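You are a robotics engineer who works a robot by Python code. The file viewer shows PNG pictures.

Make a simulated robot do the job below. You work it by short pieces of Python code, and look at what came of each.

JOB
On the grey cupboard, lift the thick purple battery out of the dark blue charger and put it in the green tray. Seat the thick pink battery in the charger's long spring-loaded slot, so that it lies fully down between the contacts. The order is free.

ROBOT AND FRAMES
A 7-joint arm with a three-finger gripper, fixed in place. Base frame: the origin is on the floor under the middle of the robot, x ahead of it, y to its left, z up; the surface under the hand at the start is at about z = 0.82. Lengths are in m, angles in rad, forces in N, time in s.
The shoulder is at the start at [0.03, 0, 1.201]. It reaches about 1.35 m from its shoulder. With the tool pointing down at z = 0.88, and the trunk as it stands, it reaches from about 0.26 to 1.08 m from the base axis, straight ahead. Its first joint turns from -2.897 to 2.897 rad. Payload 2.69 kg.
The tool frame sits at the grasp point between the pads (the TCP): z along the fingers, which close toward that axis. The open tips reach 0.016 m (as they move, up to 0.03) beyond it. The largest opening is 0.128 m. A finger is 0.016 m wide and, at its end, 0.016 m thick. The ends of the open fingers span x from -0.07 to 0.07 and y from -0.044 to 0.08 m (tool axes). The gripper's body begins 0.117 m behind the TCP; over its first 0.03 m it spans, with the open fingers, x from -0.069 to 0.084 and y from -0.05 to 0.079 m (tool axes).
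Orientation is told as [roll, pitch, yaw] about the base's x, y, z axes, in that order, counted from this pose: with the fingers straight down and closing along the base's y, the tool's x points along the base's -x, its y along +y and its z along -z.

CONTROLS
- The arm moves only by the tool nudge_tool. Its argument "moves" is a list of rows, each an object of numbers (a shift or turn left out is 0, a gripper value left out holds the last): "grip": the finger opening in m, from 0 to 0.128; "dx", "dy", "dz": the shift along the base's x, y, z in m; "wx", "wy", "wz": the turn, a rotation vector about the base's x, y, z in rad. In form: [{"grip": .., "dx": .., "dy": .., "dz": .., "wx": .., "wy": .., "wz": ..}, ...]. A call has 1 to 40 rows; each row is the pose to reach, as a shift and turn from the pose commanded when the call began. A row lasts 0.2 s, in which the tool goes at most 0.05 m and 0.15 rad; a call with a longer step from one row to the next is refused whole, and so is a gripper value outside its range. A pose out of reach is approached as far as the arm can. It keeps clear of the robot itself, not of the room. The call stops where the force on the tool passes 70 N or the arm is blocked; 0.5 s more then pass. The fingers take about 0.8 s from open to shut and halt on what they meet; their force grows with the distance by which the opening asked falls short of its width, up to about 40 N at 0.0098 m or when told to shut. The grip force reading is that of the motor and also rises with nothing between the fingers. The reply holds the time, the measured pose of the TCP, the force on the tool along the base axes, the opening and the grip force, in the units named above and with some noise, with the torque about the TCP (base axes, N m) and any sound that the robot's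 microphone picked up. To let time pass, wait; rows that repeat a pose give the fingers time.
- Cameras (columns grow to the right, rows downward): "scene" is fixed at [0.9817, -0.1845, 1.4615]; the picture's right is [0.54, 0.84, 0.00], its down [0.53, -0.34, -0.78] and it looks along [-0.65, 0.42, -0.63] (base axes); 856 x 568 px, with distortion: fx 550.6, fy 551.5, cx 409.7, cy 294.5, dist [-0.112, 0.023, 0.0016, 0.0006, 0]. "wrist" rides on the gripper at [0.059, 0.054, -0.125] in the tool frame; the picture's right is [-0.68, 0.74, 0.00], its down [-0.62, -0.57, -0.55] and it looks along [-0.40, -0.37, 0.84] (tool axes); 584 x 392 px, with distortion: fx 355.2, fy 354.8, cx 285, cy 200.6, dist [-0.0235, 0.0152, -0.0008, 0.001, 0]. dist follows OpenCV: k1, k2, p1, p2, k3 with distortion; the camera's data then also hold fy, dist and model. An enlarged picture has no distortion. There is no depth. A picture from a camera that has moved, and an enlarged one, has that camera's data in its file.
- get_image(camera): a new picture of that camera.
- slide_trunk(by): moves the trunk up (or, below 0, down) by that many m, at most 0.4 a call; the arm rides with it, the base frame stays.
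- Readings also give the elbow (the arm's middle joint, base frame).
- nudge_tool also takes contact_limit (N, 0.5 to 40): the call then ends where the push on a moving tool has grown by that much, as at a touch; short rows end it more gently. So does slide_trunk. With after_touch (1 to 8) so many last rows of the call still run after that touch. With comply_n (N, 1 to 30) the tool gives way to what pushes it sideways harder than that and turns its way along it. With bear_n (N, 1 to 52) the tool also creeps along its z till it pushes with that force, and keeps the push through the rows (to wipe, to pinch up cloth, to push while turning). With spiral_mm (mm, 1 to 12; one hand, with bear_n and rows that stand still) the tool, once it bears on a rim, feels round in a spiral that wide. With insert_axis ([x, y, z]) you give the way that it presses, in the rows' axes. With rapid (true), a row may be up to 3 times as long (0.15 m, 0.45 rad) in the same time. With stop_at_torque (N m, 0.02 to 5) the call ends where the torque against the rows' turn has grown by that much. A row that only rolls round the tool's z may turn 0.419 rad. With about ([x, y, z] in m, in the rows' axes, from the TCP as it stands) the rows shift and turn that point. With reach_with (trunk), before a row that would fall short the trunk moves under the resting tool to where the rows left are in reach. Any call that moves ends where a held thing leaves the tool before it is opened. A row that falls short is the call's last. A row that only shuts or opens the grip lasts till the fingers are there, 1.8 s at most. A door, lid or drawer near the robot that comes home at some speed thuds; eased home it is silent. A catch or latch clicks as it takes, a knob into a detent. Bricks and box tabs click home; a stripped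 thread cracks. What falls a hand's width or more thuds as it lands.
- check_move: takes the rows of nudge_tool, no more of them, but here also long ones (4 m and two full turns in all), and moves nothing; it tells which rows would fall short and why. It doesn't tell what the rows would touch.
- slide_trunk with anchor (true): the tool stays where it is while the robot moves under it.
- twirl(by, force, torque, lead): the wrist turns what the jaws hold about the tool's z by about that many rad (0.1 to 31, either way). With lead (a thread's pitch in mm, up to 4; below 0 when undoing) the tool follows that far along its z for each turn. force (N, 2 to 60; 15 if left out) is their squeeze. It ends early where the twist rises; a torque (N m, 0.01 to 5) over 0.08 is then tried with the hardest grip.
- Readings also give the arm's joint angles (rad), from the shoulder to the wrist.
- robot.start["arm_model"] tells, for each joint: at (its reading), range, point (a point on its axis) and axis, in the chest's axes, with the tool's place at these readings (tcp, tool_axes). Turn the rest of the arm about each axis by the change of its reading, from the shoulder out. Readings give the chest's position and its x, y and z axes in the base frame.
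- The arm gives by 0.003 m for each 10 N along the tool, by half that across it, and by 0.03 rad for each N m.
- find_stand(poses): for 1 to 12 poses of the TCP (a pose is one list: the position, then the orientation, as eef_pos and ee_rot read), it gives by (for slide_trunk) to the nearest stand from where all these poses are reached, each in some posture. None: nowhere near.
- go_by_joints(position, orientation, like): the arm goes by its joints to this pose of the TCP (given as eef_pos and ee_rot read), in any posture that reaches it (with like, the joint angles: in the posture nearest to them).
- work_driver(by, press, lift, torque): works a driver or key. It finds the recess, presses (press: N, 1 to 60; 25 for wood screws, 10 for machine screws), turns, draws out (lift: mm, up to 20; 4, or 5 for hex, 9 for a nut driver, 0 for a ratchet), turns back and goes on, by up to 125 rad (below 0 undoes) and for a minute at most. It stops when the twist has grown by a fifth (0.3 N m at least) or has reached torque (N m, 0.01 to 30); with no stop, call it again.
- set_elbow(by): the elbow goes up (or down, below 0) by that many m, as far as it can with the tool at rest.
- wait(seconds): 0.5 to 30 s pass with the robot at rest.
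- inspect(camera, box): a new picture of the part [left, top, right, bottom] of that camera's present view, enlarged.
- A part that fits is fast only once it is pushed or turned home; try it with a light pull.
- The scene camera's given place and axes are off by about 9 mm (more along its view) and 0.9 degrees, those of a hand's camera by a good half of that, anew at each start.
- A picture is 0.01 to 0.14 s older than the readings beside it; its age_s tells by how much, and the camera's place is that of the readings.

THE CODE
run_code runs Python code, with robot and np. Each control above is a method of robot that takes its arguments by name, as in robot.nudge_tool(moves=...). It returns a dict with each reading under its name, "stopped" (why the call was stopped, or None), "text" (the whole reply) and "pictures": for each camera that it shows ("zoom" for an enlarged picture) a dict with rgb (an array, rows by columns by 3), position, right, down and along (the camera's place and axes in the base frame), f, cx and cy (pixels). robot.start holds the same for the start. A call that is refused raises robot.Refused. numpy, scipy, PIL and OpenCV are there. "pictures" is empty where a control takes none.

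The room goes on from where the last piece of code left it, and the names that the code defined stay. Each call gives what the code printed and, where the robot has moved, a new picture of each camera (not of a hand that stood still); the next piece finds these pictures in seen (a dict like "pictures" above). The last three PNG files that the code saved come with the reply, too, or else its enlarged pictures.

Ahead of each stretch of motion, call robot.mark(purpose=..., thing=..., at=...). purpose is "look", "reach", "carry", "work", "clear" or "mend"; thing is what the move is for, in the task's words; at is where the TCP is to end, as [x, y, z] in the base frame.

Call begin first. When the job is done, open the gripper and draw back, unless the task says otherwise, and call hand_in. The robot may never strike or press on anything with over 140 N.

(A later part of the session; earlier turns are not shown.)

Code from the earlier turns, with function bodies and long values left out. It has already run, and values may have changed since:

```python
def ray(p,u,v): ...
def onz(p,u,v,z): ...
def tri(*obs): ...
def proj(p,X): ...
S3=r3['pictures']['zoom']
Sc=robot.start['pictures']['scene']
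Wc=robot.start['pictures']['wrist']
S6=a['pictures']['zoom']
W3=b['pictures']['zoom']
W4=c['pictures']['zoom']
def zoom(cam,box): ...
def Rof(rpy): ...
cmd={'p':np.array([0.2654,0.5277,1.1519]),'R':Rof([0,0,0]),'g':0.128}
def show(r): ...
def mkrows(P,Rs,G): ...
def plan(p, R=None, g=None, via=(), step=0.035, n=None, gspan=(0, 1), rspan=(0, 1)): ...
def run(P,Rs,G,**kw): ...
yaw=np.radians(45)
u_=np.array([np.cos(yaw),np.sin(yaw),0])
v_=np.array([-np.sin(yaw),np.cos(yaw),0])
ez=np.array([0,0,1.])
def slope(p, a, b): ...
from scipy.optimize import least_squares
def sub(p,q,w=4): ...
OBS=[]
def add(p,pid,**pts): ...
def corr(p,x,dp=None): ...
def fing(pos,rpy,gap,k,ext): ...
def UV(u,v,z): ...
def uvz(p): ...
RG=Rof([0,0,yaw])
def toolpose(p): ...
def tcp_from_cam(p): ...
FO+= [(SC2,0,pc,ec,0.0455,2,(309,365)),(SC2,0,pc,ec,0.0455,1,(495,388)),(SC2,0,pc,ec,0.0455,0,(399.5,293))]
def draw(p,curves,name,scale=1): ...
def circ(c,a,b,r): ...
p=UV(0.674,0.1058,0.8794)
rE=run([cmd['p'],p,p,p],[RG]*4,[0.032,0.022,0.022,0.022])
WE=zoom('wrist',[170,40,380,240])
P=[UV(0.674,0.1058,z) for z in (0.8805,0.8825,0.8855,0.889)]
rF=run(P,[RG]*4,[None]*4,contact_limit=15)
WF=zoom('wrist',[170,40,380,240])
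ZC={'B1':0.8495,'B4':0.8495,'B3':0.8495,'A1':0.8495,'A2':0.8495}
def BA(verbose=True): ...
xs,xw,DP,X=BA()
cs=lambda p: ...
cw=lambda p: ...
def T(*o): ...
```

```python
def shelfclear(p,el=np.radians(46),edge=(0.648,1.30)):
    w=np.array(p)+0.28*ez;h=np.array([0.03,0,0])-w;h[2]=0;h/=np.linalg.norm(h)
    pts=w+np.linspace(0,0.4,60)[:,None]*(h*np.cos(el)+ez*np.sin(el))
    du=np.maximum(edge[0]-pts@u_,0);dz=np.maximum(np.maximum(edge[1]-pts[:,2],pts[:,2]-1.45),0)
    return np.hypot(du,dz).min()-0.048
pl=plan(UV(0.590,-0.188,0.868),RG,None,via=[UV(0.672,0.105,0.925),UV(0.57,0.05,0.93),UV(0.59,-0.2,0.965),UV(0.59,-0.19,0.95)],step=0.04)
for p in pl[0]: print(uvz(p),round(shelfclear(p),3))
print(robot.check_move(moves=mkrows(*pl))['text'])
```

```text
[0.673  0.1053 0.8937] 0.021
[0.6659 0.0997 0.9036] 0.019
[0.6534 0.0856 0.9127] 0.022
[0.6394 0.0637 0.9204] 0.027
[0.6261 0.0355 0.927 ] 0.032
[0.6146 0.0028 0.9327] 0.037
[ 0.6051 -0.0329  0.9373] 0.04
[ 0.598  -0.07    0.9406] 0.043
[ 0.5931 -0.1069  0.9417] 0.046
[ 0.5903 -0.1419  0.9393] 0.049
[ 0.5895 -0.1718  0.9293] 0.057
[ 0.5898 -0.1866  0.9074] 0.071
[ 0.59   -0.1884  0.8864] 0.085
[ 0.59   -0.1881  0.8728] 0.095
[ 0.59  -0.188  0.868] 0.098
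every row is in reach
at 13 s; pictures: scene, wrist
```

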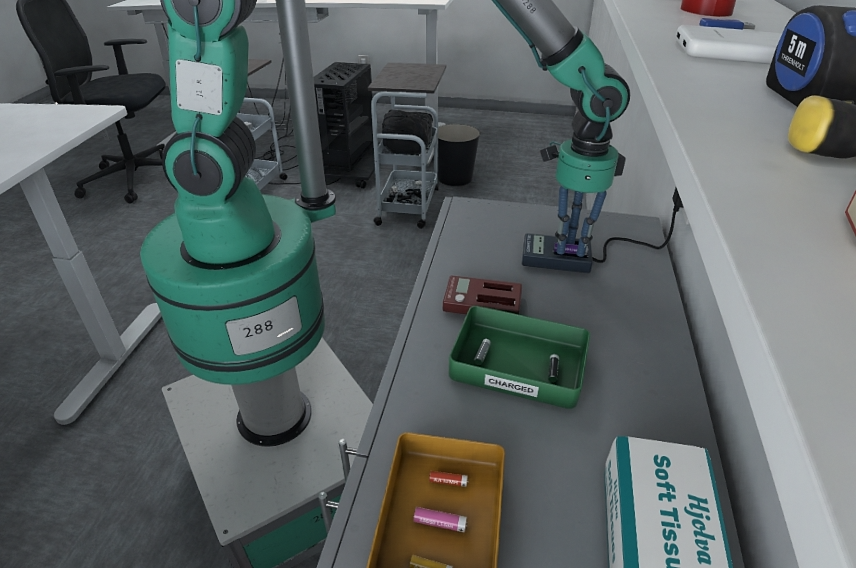

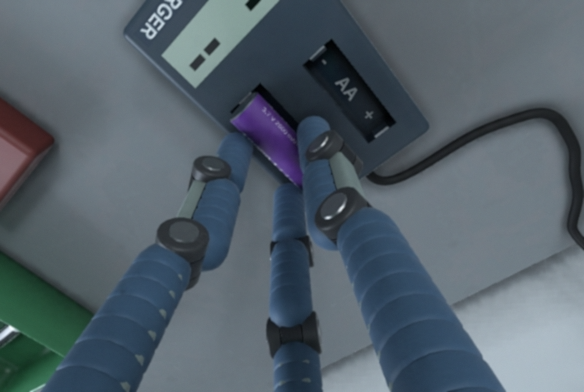

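```python
pl=plan(UV(0.590,-0.188,0.868),RG,None,via=[UV(0.668,0.105,0.913),UV(0.545,0.07,0.92),UV(0.59,-0.2,0.96),UV(0.59,-0.19,0.95)],step=0.04)
print(min(shelfclear(p) for p in pl[0]),uvz(pl[0][0]),uvz(pl[0][1]))
robot.mark(purpose='carry',thing='thick purple battery to the green tray',at=UV(0.59,-0.188,0.862).tolist())
rG=run(*pl)
if not rG['stopped']:
    P=[UV(0.59,-0.188,z) for z in (0.866,0.8645,0.8635,0.8625,0.8615,0.8605,0.8595)]
    rG=run(P,[RG]*len(P),[None]*len(P),contact_limit=2.5)
print(uvz(rG['eef_pos']))
SG1=zoom('scene',[545,235,600,270]);SG=zoom('scene',[445,300,600,410]);WG=zoom('wrist',[150,20,400,240])
```

```text
0.02221596764883782 [0.6716 0.1051 0.8931] [0.6613 0.0999 0.9001]
{'stopped': None, 'clock': 16.4, 'eef_pos': [0.5512, 0.2842, 0.8673], 'ee_rot': [-0.001, 0.001, 0.788], 'wrist_force': [-0.1, 0.2, -0.4], 'moment': [0.01, 0.02, -0.02], 'finger_gap': 0.0294, 'grip_force': 21.3}
   > joints allow a turn about the tool's z of: [3.142, -2.618]
   > stops so far: 1
{'stopped': "stopped in row 7: the force on the tool changed by as much as was asked; the commanded pose now lies on the row's line, as far along as the tool got", 'clock': 18.3, 'eef_pos': [0.5503, 0.2841, 0.8612], 'ee_rot': [-0.001, 0.003, 0.788], 'wrist_force': [-0.1, -0.2, 1.1], 'moment': [-0.07, 0.03, 0.03], 'finger_gap': 0.0294, 'grip_force': 21.4}
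   > joints allow a turn about the tool's z of: [3.142, -2.618]
   > stops so far: 1
   > stopped in row 7: the force on the tool changed by as much as was asked; the commanded pose now lies on the row's line, as far along as the tool got
[ 0.59   -0.1882  0.8612]
at 18 s; pictures: scene, wrist, 059_zoom.png, 060_zoom.png, 061_zoom.png
```

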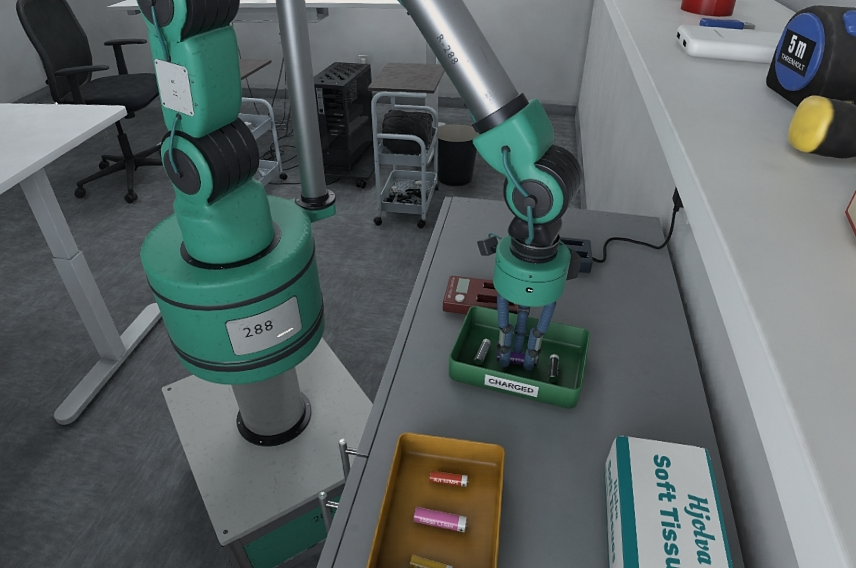

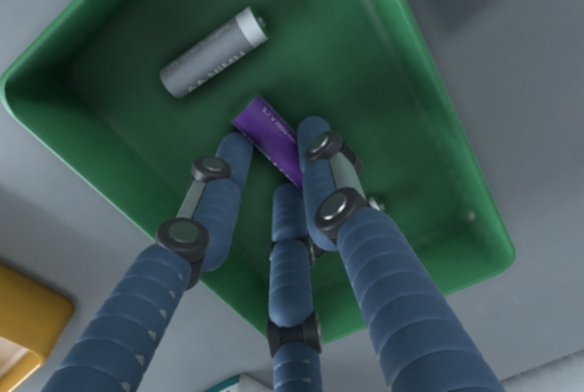

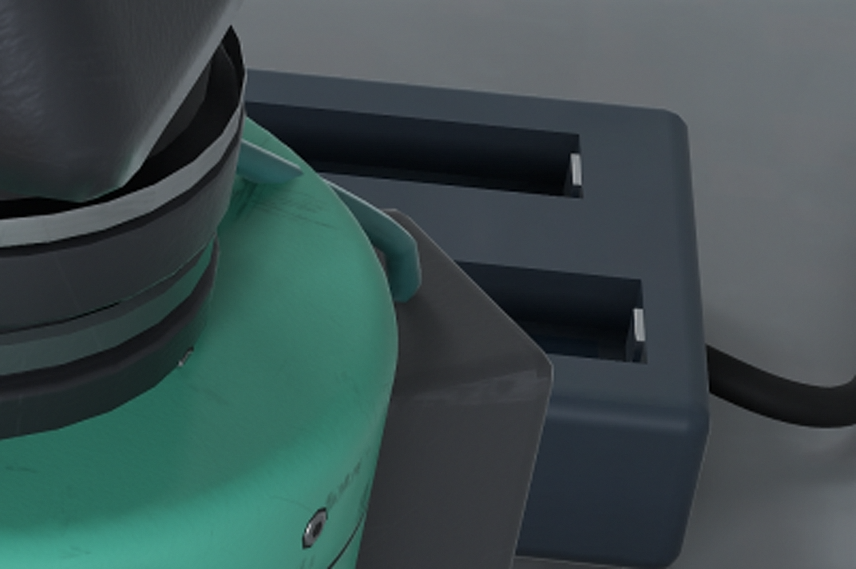

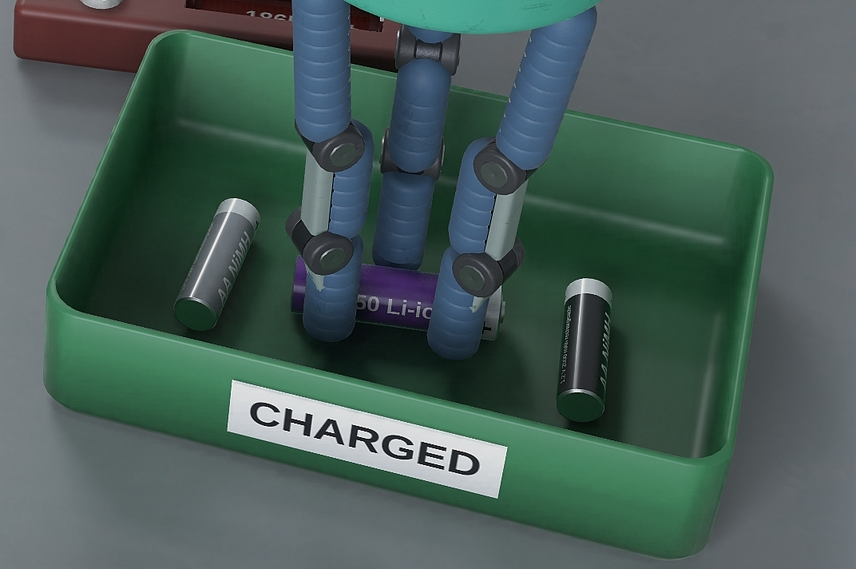

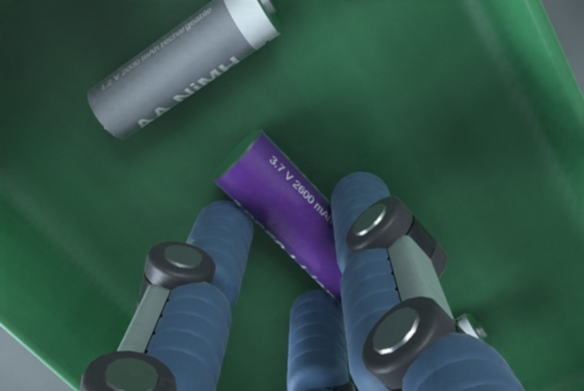

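```python
cmd['p']=UV(0.59,-0.188,0.8612);cmd['R']=RG
robot.mark(purpose='clear',thing='thick purple battery',at=UV(0.59,-0.188,0.8612).tolist())
r=run([cmd['p']],[RG],[0.043])
RP=Rof([0,0,yaw-np.radians(0.8)])
pl=plan(UV(0.5165,-0.4826,0.882),RP,None,via=[UV(0.59,-0.188,0.945),UV(0.59,-0.18,0.95),UV(0.5165,-0.49,0.94),UV(0.5165,-0.4826,0.94)],step=0.045)
for p in pl[0]: print(uvz(p),round(shelfclear(p),3))
c=robot.check_move(moves=mkrows(*pl))['text'];print(c)
if r['finger_gap']>0.04 and 'every row' in c:
    robot.mark(purpose='reach',thing='thick pink battery',at=UV(0.5165,-0.4826,0.8615).tolist())
    rH=run(*pl);print(uvz(rH['eef_pos']))
    SH1=zoom('scene',[545,235,600,270]);SH=zoom('scene',[385,465,505,555]);WH=zoom('wrist',[170,40,380,240])
    print(uvz(tcp_from_cam(WH)[0]),tcp_from_cam(WH)[1])
```

```text
{'stopped': None, 'clock': 19.1, 'eef_pos': [0.5504, 0.2841, 0.8609], 'ee_rot': [0.002, -0.003, 0.789], 'wrist_force': [0.5, -0.1, -0.9], 'moment': [-0.03, -0.01, 0.02], 'finger_gap': 0.0425, 'grip_force': 0.0}
   > mean force: [0.11, -0.12, 0.36]
   > joints allow a turn about the tool's z of: [3.142, -2.618]
   > stops so far: 1
[ 0.59   -0.188   0.8677] 0.098
[ 0.5898 -0.1885  0.8857] 0.086
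[ 0.5875 -0.1969  0.9113] 0.07
[ 0.5803 -0.2253  0.9289] 0.063
[ 0.5709 -0.2635  0.9364] 0.065
[ 0.5606 -0.3053  0.9393] 0.071
[ 0.55   -0.3482  0.9394] 0.079
[ 0.5398 -0.3901  0.9373] 0.088
[ 0.5302 -0.4287  0.9328] 0.099
[ 0.5221 -0.4613  0.9241] 0.11
[ 0.5172 -0.4804  0.9062] 0.125
[ 0.5165 -0.4826  0.8885] 0.135
[ 0.5165 -0.4826  0.882 ] 0.139
every row is in reach
{'stopped': None, 'clock': 22.2, 'eef_pos': [0.707, 0.0245, 0.8847], 'ee_rot': [0.004, -0.004, 0.773], 'wrist_force': [-0.3, -0.1, -0.3], 'moment': [-0.01, 0.0, -0.02], 'finger_gap': 0.0425, 'grip_force': 0.0}
   > joints allow a turn about the tool's z of: [3.665, -2.269]
   > stops so far: 1
[ 0.5172 -0.4826  0.8847]
[ 0.5181 -0.4839  0.8839] [ 0.0025 -0.003   0.7728]
at 22 s; pictures: scene, wrist, 066_zoom.png, 067_zoom.png, 068_zoom.png
```

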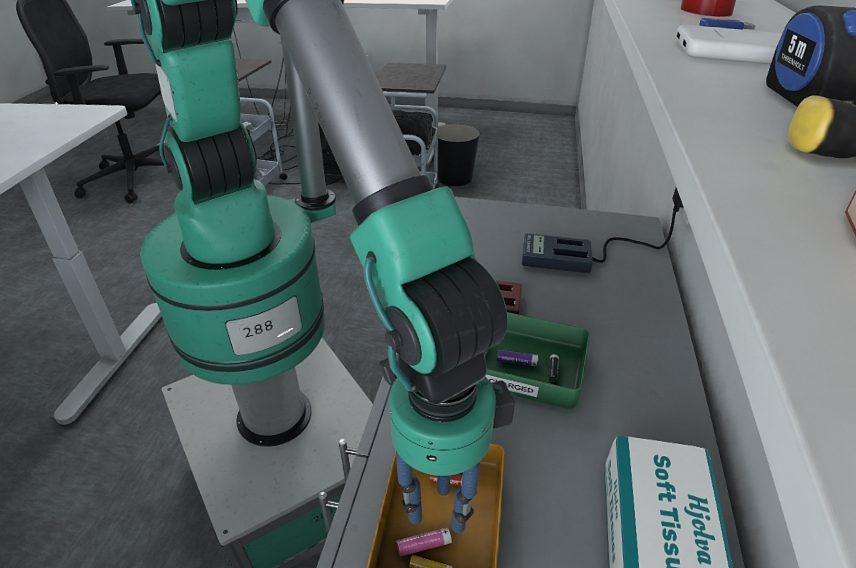

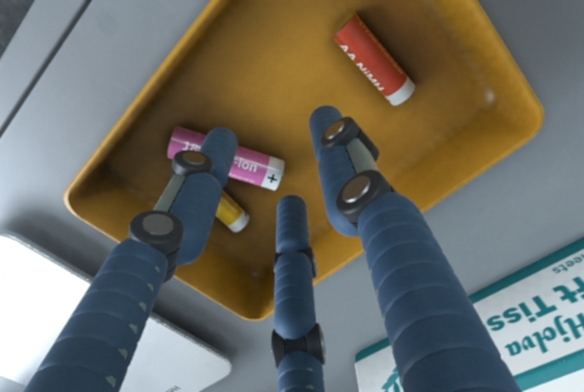

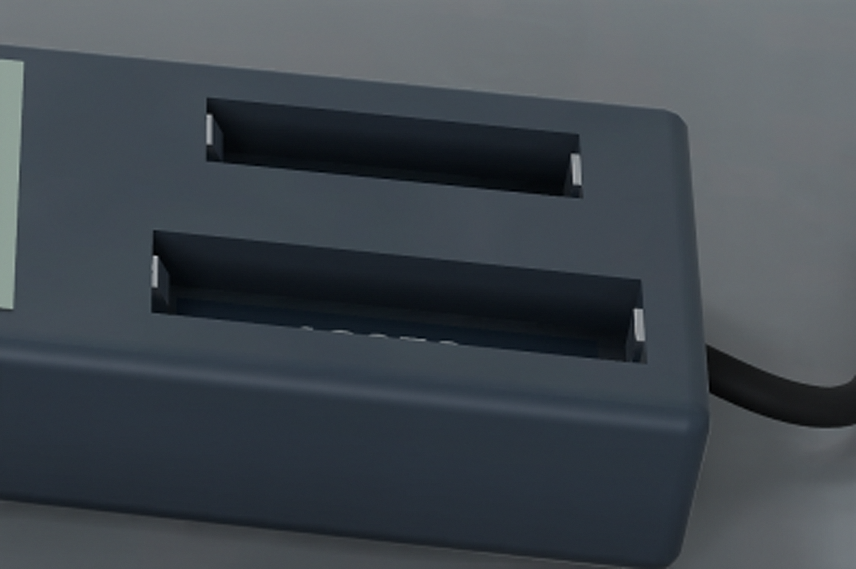

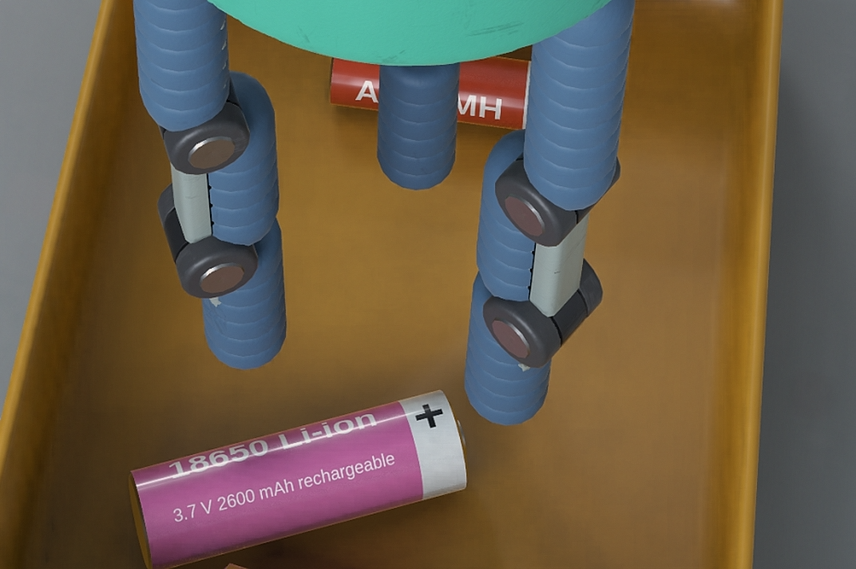

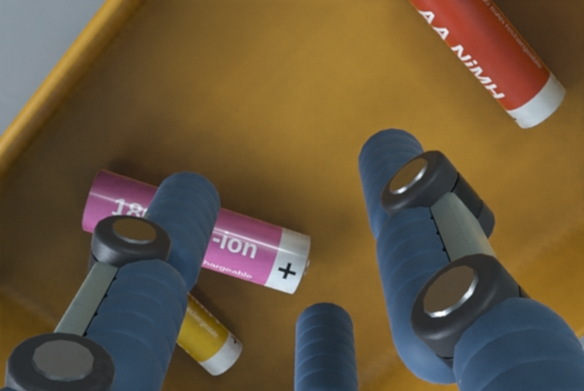

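```python
SH2=zoom('scene',[380,510,470,568]);WH2=zoom('wrist',[150,110,310,240]);SH3=zoom('scene',[360,420,540,568])
print(uvz(tcp_from_cam(WH2)[0]),tcp_from_cam(WH2)[1])
```

```text
[ 0.5181 -0.4839  0.8839] [ 0.0025 -0.003   0.7728]
at 22 s; pictures: 070_zoom.png, 071_zoom.png, 072_zoom.png
```

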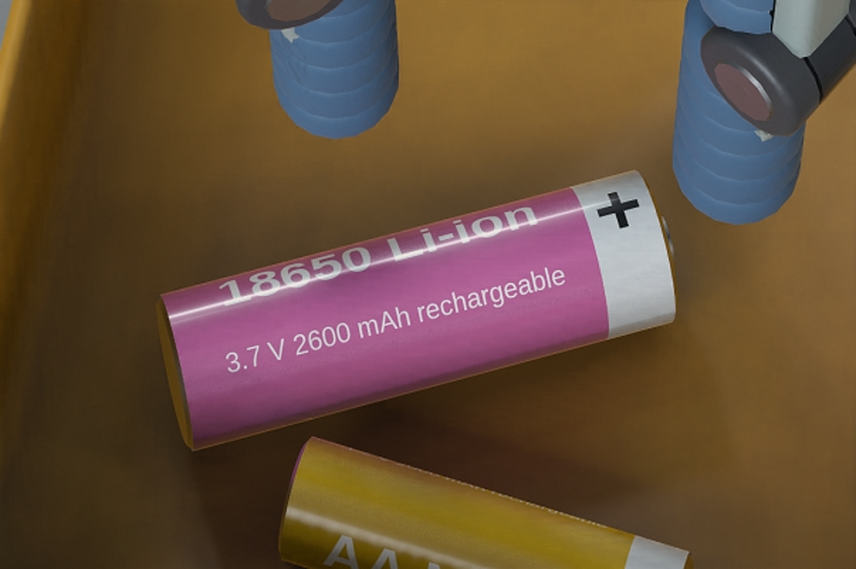

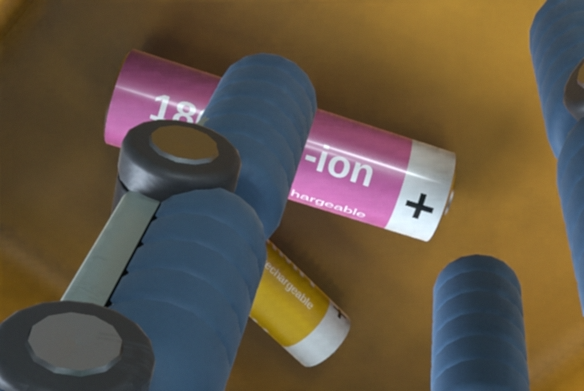

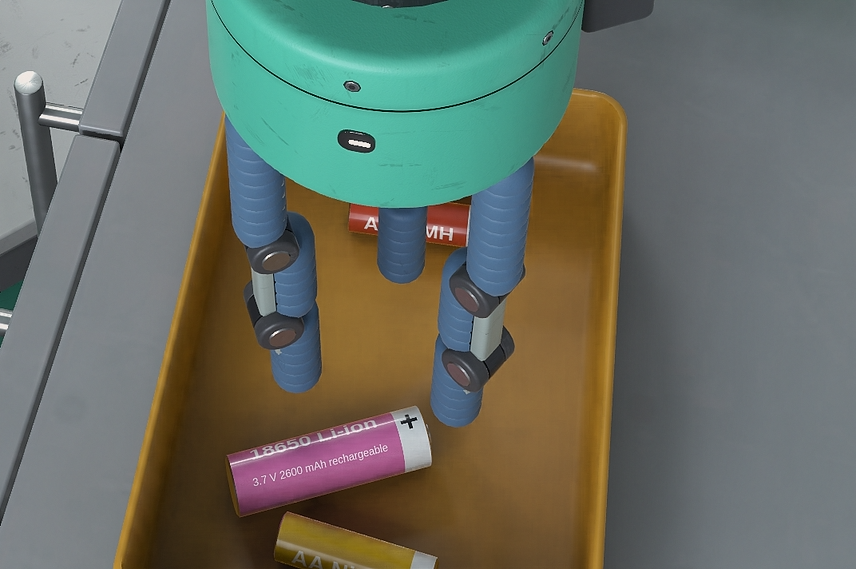

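```python
m,e1=tri((cs(SH2),177,372),(cw(WH2),118,96));pp,e2=tri((cs(SH2),656,246),(cw(WH2),442,197.5))
print(uvz(m),uvz(pp),e1,e2,np.linalg.norm(pp-m))
for nm,p,a,b in (('s',cs(SH2),(177,372),(656,246)),('w',cw(WH2),(118,96),(442,197.5))):
    A=onz(p,*a,0.8328);B=onz(p,*b,0.8328);d=B-A;print(nm,uvz(A),uvz(B),np.degrees(np.arctan2(d[1],d[0])))
ya=onz(cs(SH2),296,497,0.8308);yb=onz(cw(WH2),327,342,0.8308);print('yellow',uvz(ya),uvz(yb))
d=pp-m;d[2]=0;d/=np.linalg.norm(d);yp=np.arctan2(d[1],d[0]);nrm=np.cross(ez,d)
cen=m+d*0.0322
def segd(p,a,b):
    p,a,b=p[:2],a[:2],b[:2];t=np.clip((p-a)@(b-a)/((b-a)@(b-a)),0,1);return np.linalg.norm(p-a-t*(b-a))
tp=cen-0.0057*nrm;tp[2]=0.8615;print(uvz(tp),yp)
for g in (0.0425,0.0294):
    print([(uvz(fing(tp,[0,0,yp],g,k,0.03)),round(segd(fing(tp,[0,0,yp],g,k,0.03),ya,yb)-0.0152,4)) for k in range(3)])
```

```text
[ 0.4753 -0.5249  0.8376] [ 0.5303 -0.4971  0.838 ] [0.0014813788319405173, 0.0014813788319406333] [0.000966025851231788, 0.0009660258512317071] 0.061596791881169156
s [ 0.4732 -0.5229  0.8328] [ 0.5292 -0.4949  0.8328] 71.5254978411538
w [ 0.4772 -0.5272  0.8328] [ 0.5333 -0.4988  0.8328] 71.84990335585901
yellow [ 0.4907 -0.5341  0.8308] [ 0.5428 -0.5423  0.8308]
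[ 0.5066 -0.5155  0.8615] 1.2531748544358337
[(array([ 0.4934, -0.4893,  0.8315]), np.float64(0.0296)), (array([ 0.5358, -0.5171,  0.8315]), np.float64(0.0086)), (array([ 0.4906, -0.5399,  0.8315]), np.float64(-0.0094))]
[(array([ 0.4964, -0.4952,  0.8315]), np.float64(0.0241)), (array([ 0.5293, -0.5167,  0.8315]), np.float64(0.0079)), (array([ 0.4942, -0.5345,  0.8315]), np.float64(-0.015))]
at 22 s; pictures: none, as the robot has not moved
```

```python
ph,eh=tcp_from_cam(WH2)
m=onz(cw(WH2),118,96,0.8325);pp=onz(cw(WH2),442,197.5,0.8325)
ms=onz(cs(SH2),177,372,0.8325);ps=onz(cs(SH2),656,246,0.8325)
off=((m-ms)+(pp-ps))/2;print('scene offset here',uvz(off))
def csh(p): q=cs(p);q['position']=q['position']+off;return q
d=pp-m;d/=np.linalg.norm(d);yp=np.arctan2(d[1],d[0])-0.002;d=np.array([np.cos(yp),np.sin(yp),0]);nrm=np.cross(ez,d)
ya=onz(csh(SH2),296,497,0.8305);yb=onz(cw(WH2),327,342,0.8305);print('yellow',uvz(ya),uvz(yb))
def cyl(a,b,r,col):
    t=(b-a)/np.linalg.norm(b-a);n=np.cross(ez,t);n/=np.linalg.norm(n);w=np.cross(t,n)
    return [(circ(a,n,w,r),col),(circ(b,n,w,r),col),(np.array([a,b]),col)]
base=cyl(m,pp,0.0092,(0,255,0))+cyl(ya,yb,0.0071,(0,255,255))+[(circ(fing(ph,eh,0.0425,k,0.029),u_,v_,0.008),(255,255,0)) for k in range(3)]
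psi=yp-np.pi/3
def tcpfor(s,c,g,z): p=m+s*d+(g/2+0.008-0.0172-c)*nrm;p[2]=z;return p
for s,c,g,col in ((0.049,0.003,0.040,(255,255,255)),(0.0405,0,0.0298,(255,0,0))):
    tp=tcpfor(s,c,g,0.8615);F=[fing(tp,[0,0,psi],g,k,0.029) for k in range(3)]
    print(uvz(tp),[(round((f-m)@d,4),round(abs((f-m)@nrm)-0.0172,4),round(segd(f,ya,yb)-0.0151,4)) for f in F])
    base+=[(circ(f,u_,v_,0.008),col) for f in F]
draw(csh(SH),base,'a.png',1.3);draw(cw(WH),base,'b.png',2);draw(csh(SH2),base,'c.png',1.3)
```

```text
scene offset here [ 0.0042 -0.0044  0.    ]
yellow [ 0.4948 -0.5384  0.8305] [ 0.543  -0.5424  0.8305]
[ 0.5175 -0.4984  0.8615] [(np.float64(0.0732), np.float64(0.0046), np.float64(0.0513)), (np.float64(0.049), np.float64(0.003), np.float64(0.0028)), (np.float64(0.0248), np.float64(0.0046), np.float64(0.0268))]
[ 0.5108 -0.5041  0.8615] [(np.float64(0.0603), np.float64(-0.0), np.float64(0.0405)), (np.float64(0.0405), np.float64(0.0), np.float64(0.0009)), (np.float64(0.0207), np.float64(-0.0), np.float64(0.0211))]
at 22 s; pictures: a.png, b.png, c.png
```

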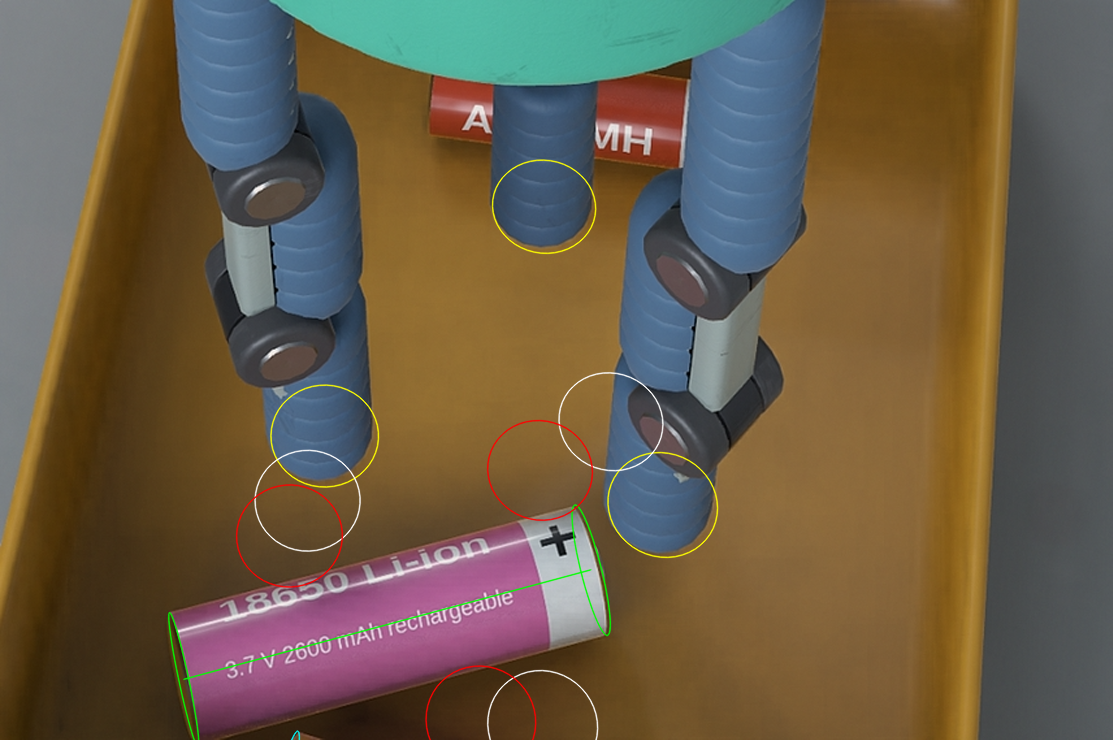

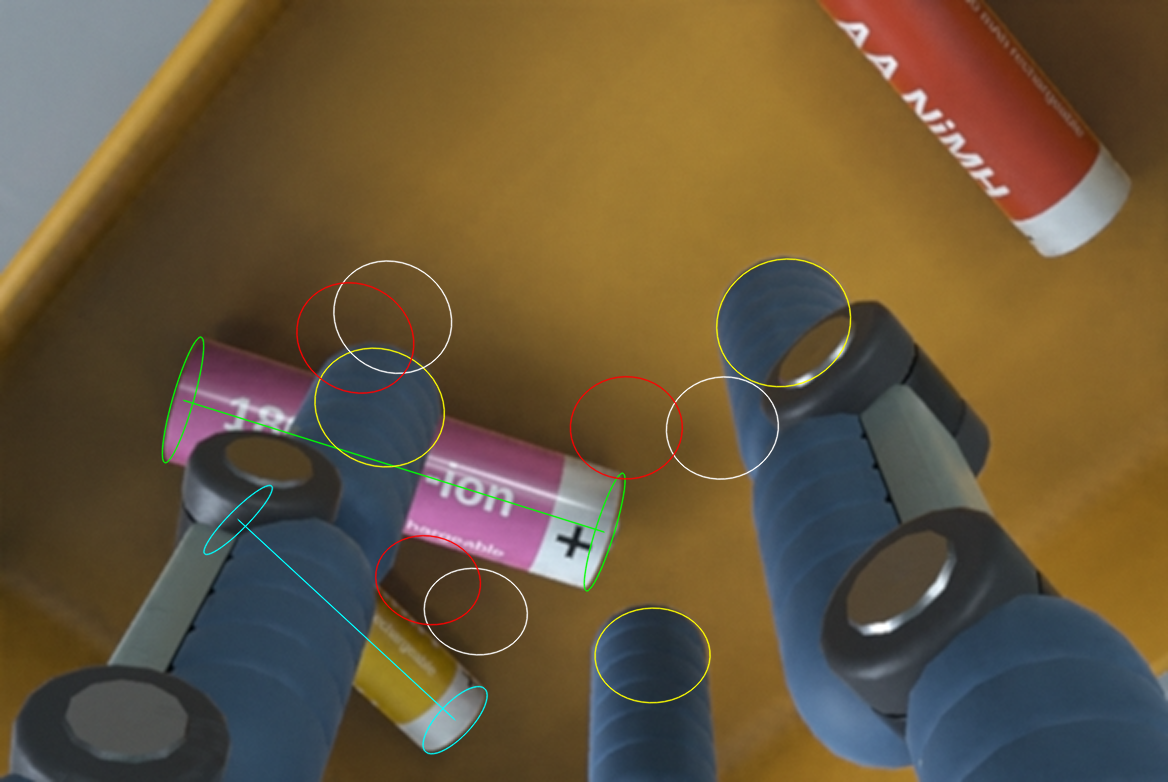

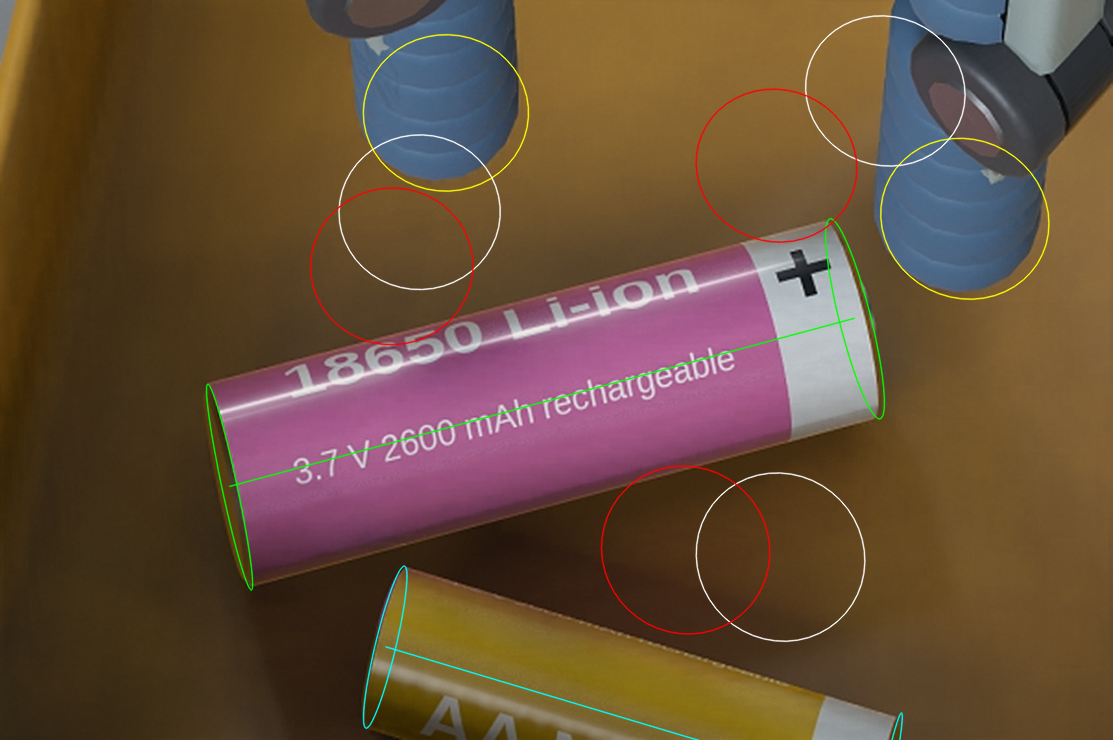

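```python
m=m+UV(0.0002,-0.0002,0);pp=pp+UV(0.0002,-0.0002,0)
RP=Rof([0,0,psi])
robot.mark(purpose='reach',thing='thick pink battery',at=tcpfor(0.040,0,0.0298,0.8615).tolist())
pl=plan(tcpfor(0.049,0.003,0.040,0.877),RP,0.039,via=[tcpfor(0.049,0.003,0.040,0.883)],n=7,gspan=(0,0.01))
rI=run(*pl);print(uvz(rI['eef_pos']),uvz(cmd['p']))
if not rI['stopped'] and np.linalg.norm((np.array(rI['eef_pos'])-cmd['p'])[:2])<0.002:
    P=[tcpfor(s,c,0.040,z) for s,c,z in ((0.049,0.003,0.873),(0.0485,0.003,0.8685),(0.0475,0.0027,0.8645),(0.0465,0.0025,0.8625))]
    rI=run(P,[RP]*4,[None]*4,contact_limit=3);print(uvz(rI['eef_pos']),uvz(cmd['p']))
SI=zoom('scene',[380,495,490,568]);WI=zoom('wrist',[150,60,400,240])
print(uvz(tcp_from_cam(WI)[0]),tcp_from_cam(WI)[1],psi)
```

```text
{'stopped': None, 'clock': 24.0, 'eef_pos': [0.7201, 0.0117, 0.8782], 'ee_rot': [0.006, 0.0, 0.203], 'wrist_force': [-0.5, -0.3, -0.7], 'moment': [0.02, 0.01, 0.02], 'finger_gap': 0.0389, 'grip_force': 0.0}
   > joints allow a turn about the tool's z of: [3.142, -2.793]
   > stops so far: 1
[ 0.5175 -0.5009  0.8782] [ 0.5177 -0.4986  0.877 ]
[ 0.5179 -0.501   0.879 ] [0.0063 0.0011 0.205 ] 0.20481982960286715
at 24 s; pictures: scene, wrist, 074_zoom.png, 075_zoom.png
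```

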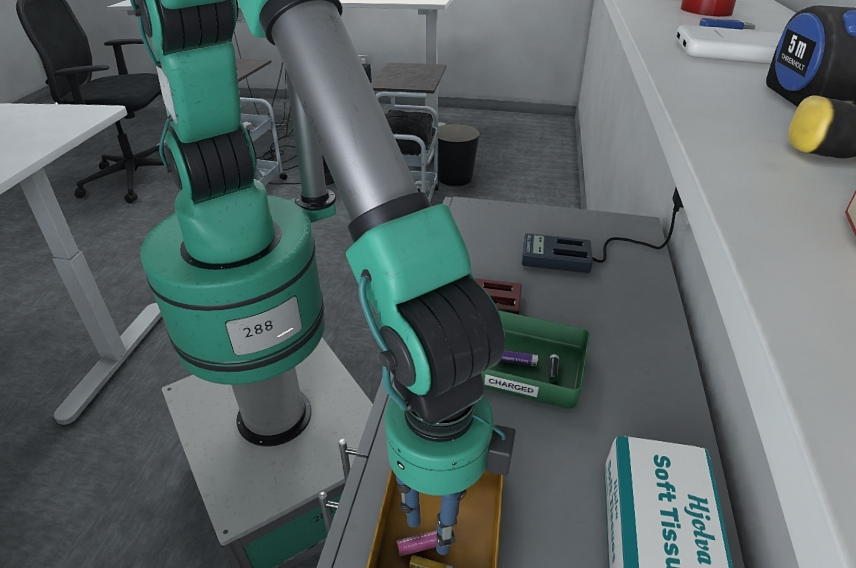

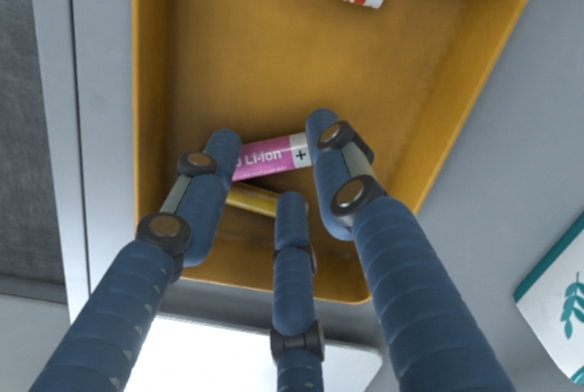

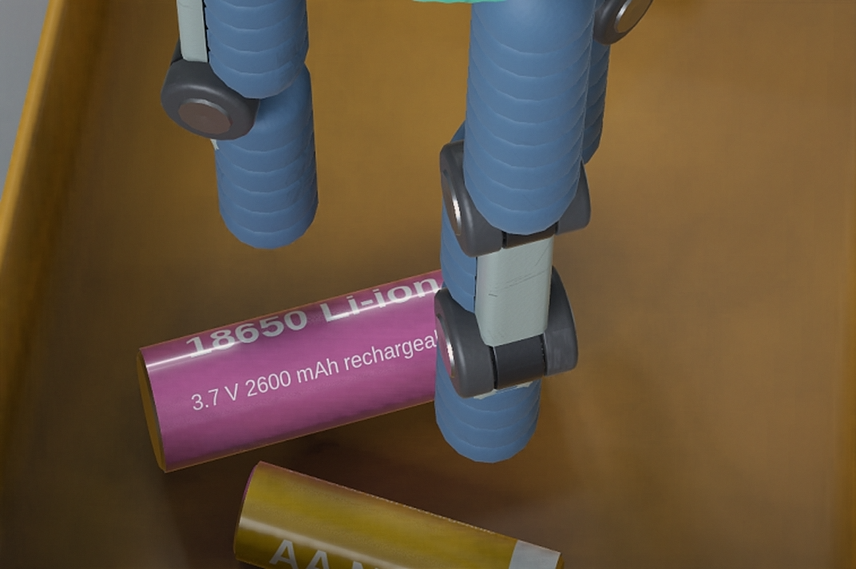

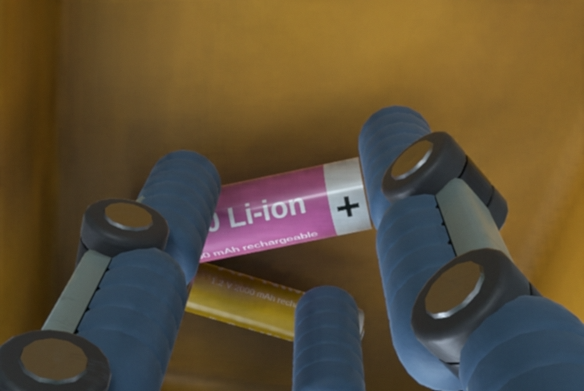

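```python
pi_,ei=tcp_from_cam(WI)
base=cyl(m,pp,0.0092,(0,255,0))+cyl(ya,yb,0.0071,(0,255,255))+[(circ(fing(pi_,ei,0.0389,k,0.029),u_,v_,0.008),(255,255,0)) for k in range(3)]+[(circ(fing(pi_,ei,0.0389,k,0.029)-0.0165*ez,u_,v_,0.008),(255,255,255)) for k in range(3)]
draw(csh(SI),base,'a.png',1.3);draw(cw(WI),base,'b.png',2)
```

```text
at 24 s; pictures: a.png, b.png
```

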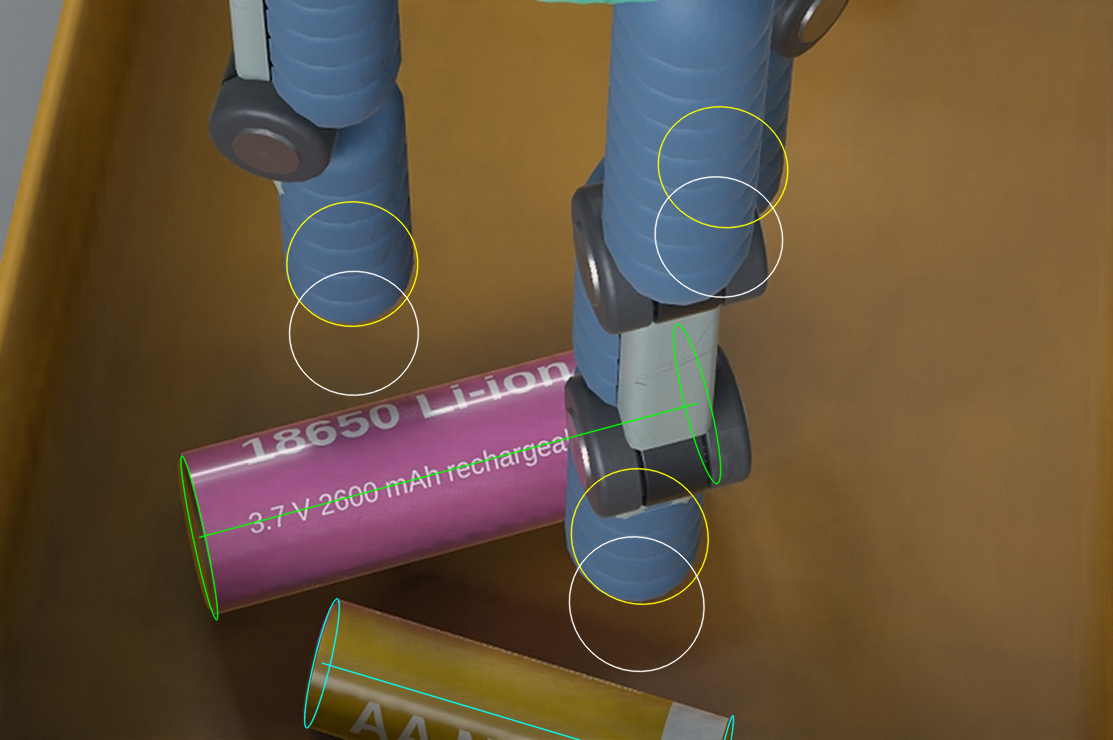

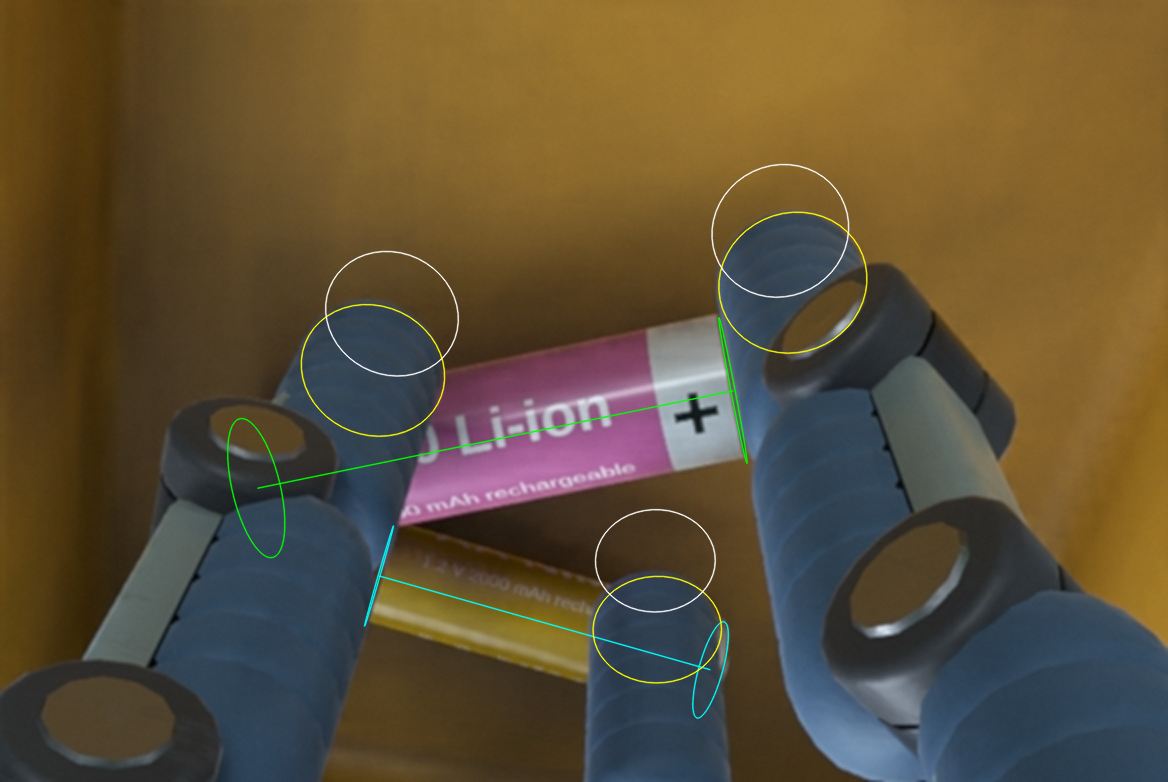

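```python
comp=UV(0,0.0008,0)
P=[tcpfor(s,c,0.039,z)+comp for s,c,z in ((0.048,0.0025,0.8735),(0.0475,0.0025,0.869),(0.046,0.0022,0.8645),(0.0445,0.0018,0.8615))]
rJ=run(P,[RP]*4,[None]*4,contact_limit=3);print(uvz(rJ['eef_pos']),uvz(cmd['p']))
SJ=zoom('scene',[380,495,490,568]);WJ=zoom('wrist',[170,80,380,230])
pj,ej=tcp_from_cam(WJ);print(uvz(pj),ej)
F=[fing(pj,ej,0.0389,k,0.029) for k in range(3)];print([(round((f-m)@d,4),round(abs((f-m)@nrm)-0.0172,4),round(segd(f,ya,yb)-0.0151,4)) for f in F])
base=cyl(m,pp,0.0092,(0,255,0))+cyl(ya,yb,0.0071,(0,255,255))+[(circ(f,u_,v_,0.008),(255,255,0)) for f in F]
draw(csh(SJ),base,'a.png',1.3);draw(cw(WJ),base,'b.png',2)
```

```text
{'stopped': None, 'clock': 25.4, 'eef_pos': [0.7176, 0.0093, 0.8635], 'ee_rot': [0.007, 0.0, 0.208], 'wrist_force': [0.0, -0.3, 0.0], 'moment': [0.03, -0.04, -0.02], 'finger_gap': 0.0389, 'grip_force': 0.1}
   > joints allow a turn about the tool's z of: [3.142, -2.793]
   > stops so far: 1
[ 0.514  -0.5008  0.8635] [ 0.5133 -0.4992  0.8615]
[ 0.5135 -0.5003  0.8639] [0.0057 0.0009 0.2061]
[(np.float64(0.0684), np.float64(0.0048), np.float64(0.0487)), (np.float64(0.0447), np.float64(0.002), np.float64(0.0012)), (np.float64(0.0208), np.float64(0.0048), np.float64(0.0256))]
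at 25 s; pictures: scene, wrist, a.png, b.png
```

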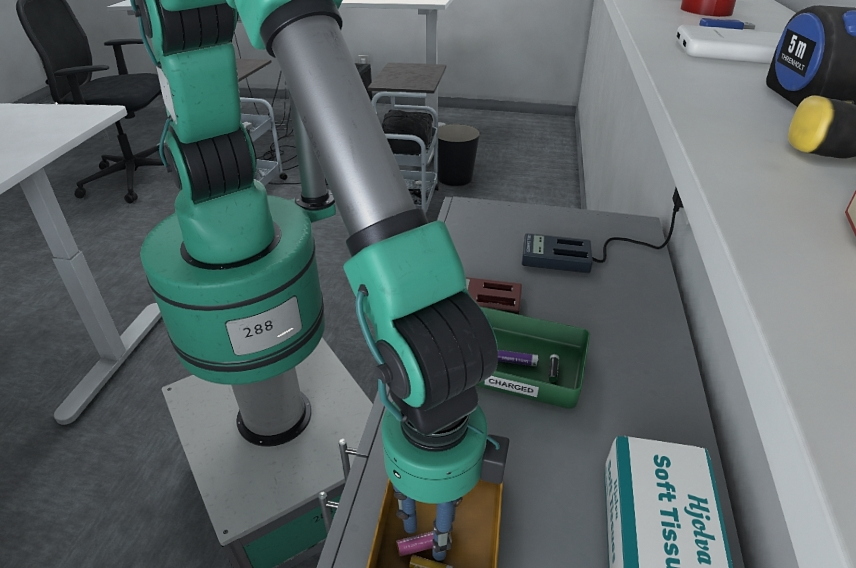

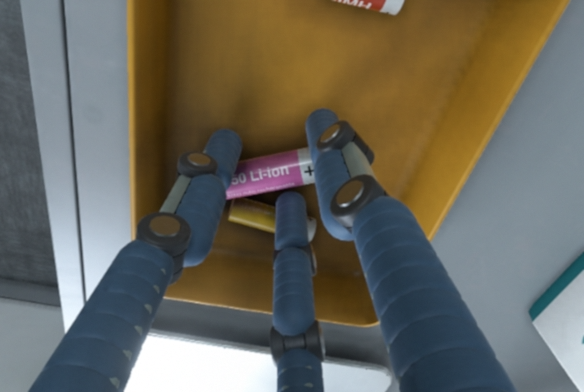

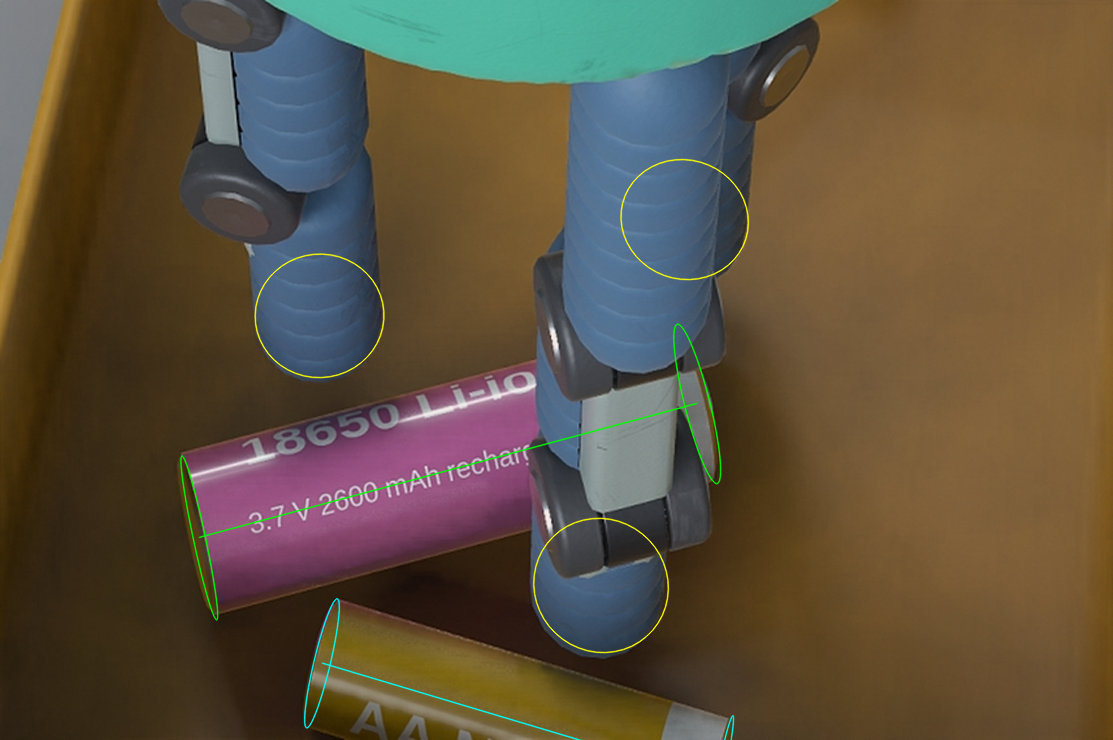

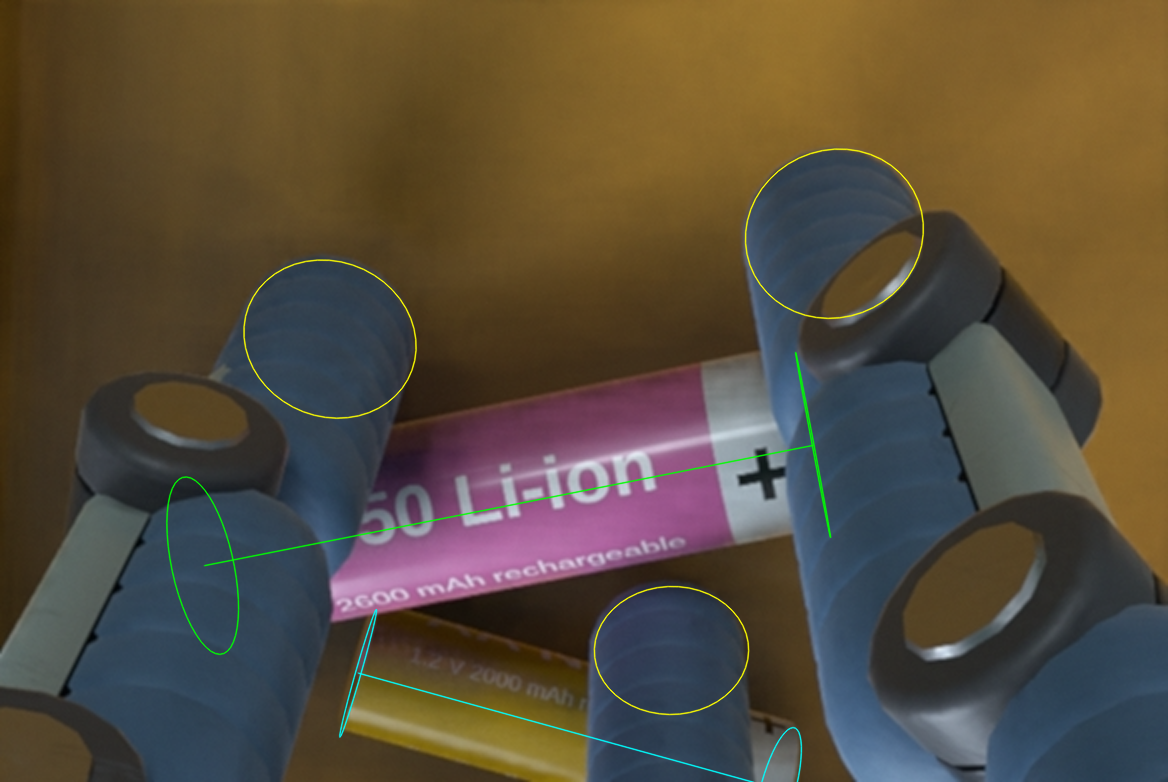

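```python
def totool(p,X): pos,e=tcp_from_cam(p);return Rof(e).T@(X-pos)
def ray_tool(p,u,v):
    pos,e=tcp_from_cam(p);o,dd=ray(cw(p),u,v);return Rof(e).T@(o-pos),Rof(e).T@dd
o,a=ray_tool(WF,257.5,103.5);o,b=ray_tool(WF,206,158.5);c=(a+b)/np.linalg.norm(a+b)
half=np.arccos(a@b)/2
t=(0.0056-o[1])/c[1];print('purple minus end in tool',o+t*c,'radius',t*np.sin(half))
o,a=ray_tool(WJ,350.5,182.5);o,b=ray_tool(WJ,366,272);c=(a+b)/np.linalg.norm(a+b);half=np.arccos(a@b)/2
for R in (0.009,0.0091,0.0092): 
    x=o+c*R/np.sin(half);print(R,x,uvz(pj+Rof(ej)@x))
print(tri((cw(WH2),419,206),(cw(WI),348,206.5),(cw(WJ),382,236.5),(csh(SH2),618,210)))
print(tri((cw(WH2),399.5,184.5),(cw(WI),330,200),(cw(WJ),358.2,227.2),(csh(SH2),589.5,262)))
```

```text
purple minus end in tool [0.0306 0.0056 0.0318] radius 0.008891392002709105
0.009 [-0.0116  0.0035  0.0335] [ 0.5252 -0.5036  0.8305]
0.0091 [-0.0124  0.0029  0.0353] [ 0.5255 -0.5045  0.8287]
0.0092 [-0.0132  0.0023  0.0371] [ 0.5258 -0.5054  0.8269]
(array([0.727 , 0.0203, 0.8405]), [0.00038466847022358545, 0.0002832115581477014, 0.0003981216853144867, 0.00013239284757096768])
(array([0.727 , 0.0159, 0.8323]), [0.0004551598050323391, 6.563261093907798e-05, 0.0004747498795260161, 0.00010713215132911869])
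at 25 s; pictures: none, as the robot has not moved
```

```python
meas=(pj+np.array(rJ['eef_pos']))/2
dlt=tcpfor(0.0395,-0.0006,0.0298,0.8612)-meas;print(uvz(dlt))
c0=cmd['p'].copy()
P=[c0+dlt*0.6,c0+dlt,c0+dlt,c0+dlt]
rK=run(P,[RP]*4,[0.035,0.035,0.032,0.021]);print(uvz(rK['eef_pos']),uvz(cmd['p']))
SK=zoom('scene',[380,495,490,568]);WK=zoom('wrist',[170,80,380,230])
pk,ek=tcp_from_cam(WK);print(uvz(pk),ek)
F=[fing(pk,ek,rK['finger_gap'],k,0.029) for k in range(3)];print([(round((f-m)@d,4),round(abs((f-m)@nrm)-0.0172,4),round(segd(f,ya,yb)-0.0151,4)) for f in F])
```

```text
[-0.0039 -0.0036 -0.0025]
{'stopped': None, 'clock': 27.1, 'eef_pos': [0.7168, 0.005, 0.8599], 'ee_rot': [0.006, 0.0, 0.205], 'wrist_force': [0.0, 1.1, 0.9], 'moment': [0.01, -0.04, 0.0], 'finger_gap': 0.0284, 'grip_force': 24.2}
   > mean force: [0.06, 0.02, 1.21]
   > joints allow a turn about the tool's z of: [3.142, -2.793]
   > stops so far: 1
[ 0.5104 -0.5033  0.8599] [ 0.5094 -0.5028  0.859 ]
[ 0.5099 -0.5042  0.8607] [0.0047 0.0016 0.2059]
[(np.float64(0.0589), np.float64(0.0003), np.float64(0.0399)), (np.float64(0.0397), np.float64(-0.0014), np.float64(0.0015)), (np.float64(0.0204), np.float64(0.0003), np.float64(0.0212))]
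at 27 s; pictures: scene, wrist, 082_zoom.png, 083_zoom.png
```

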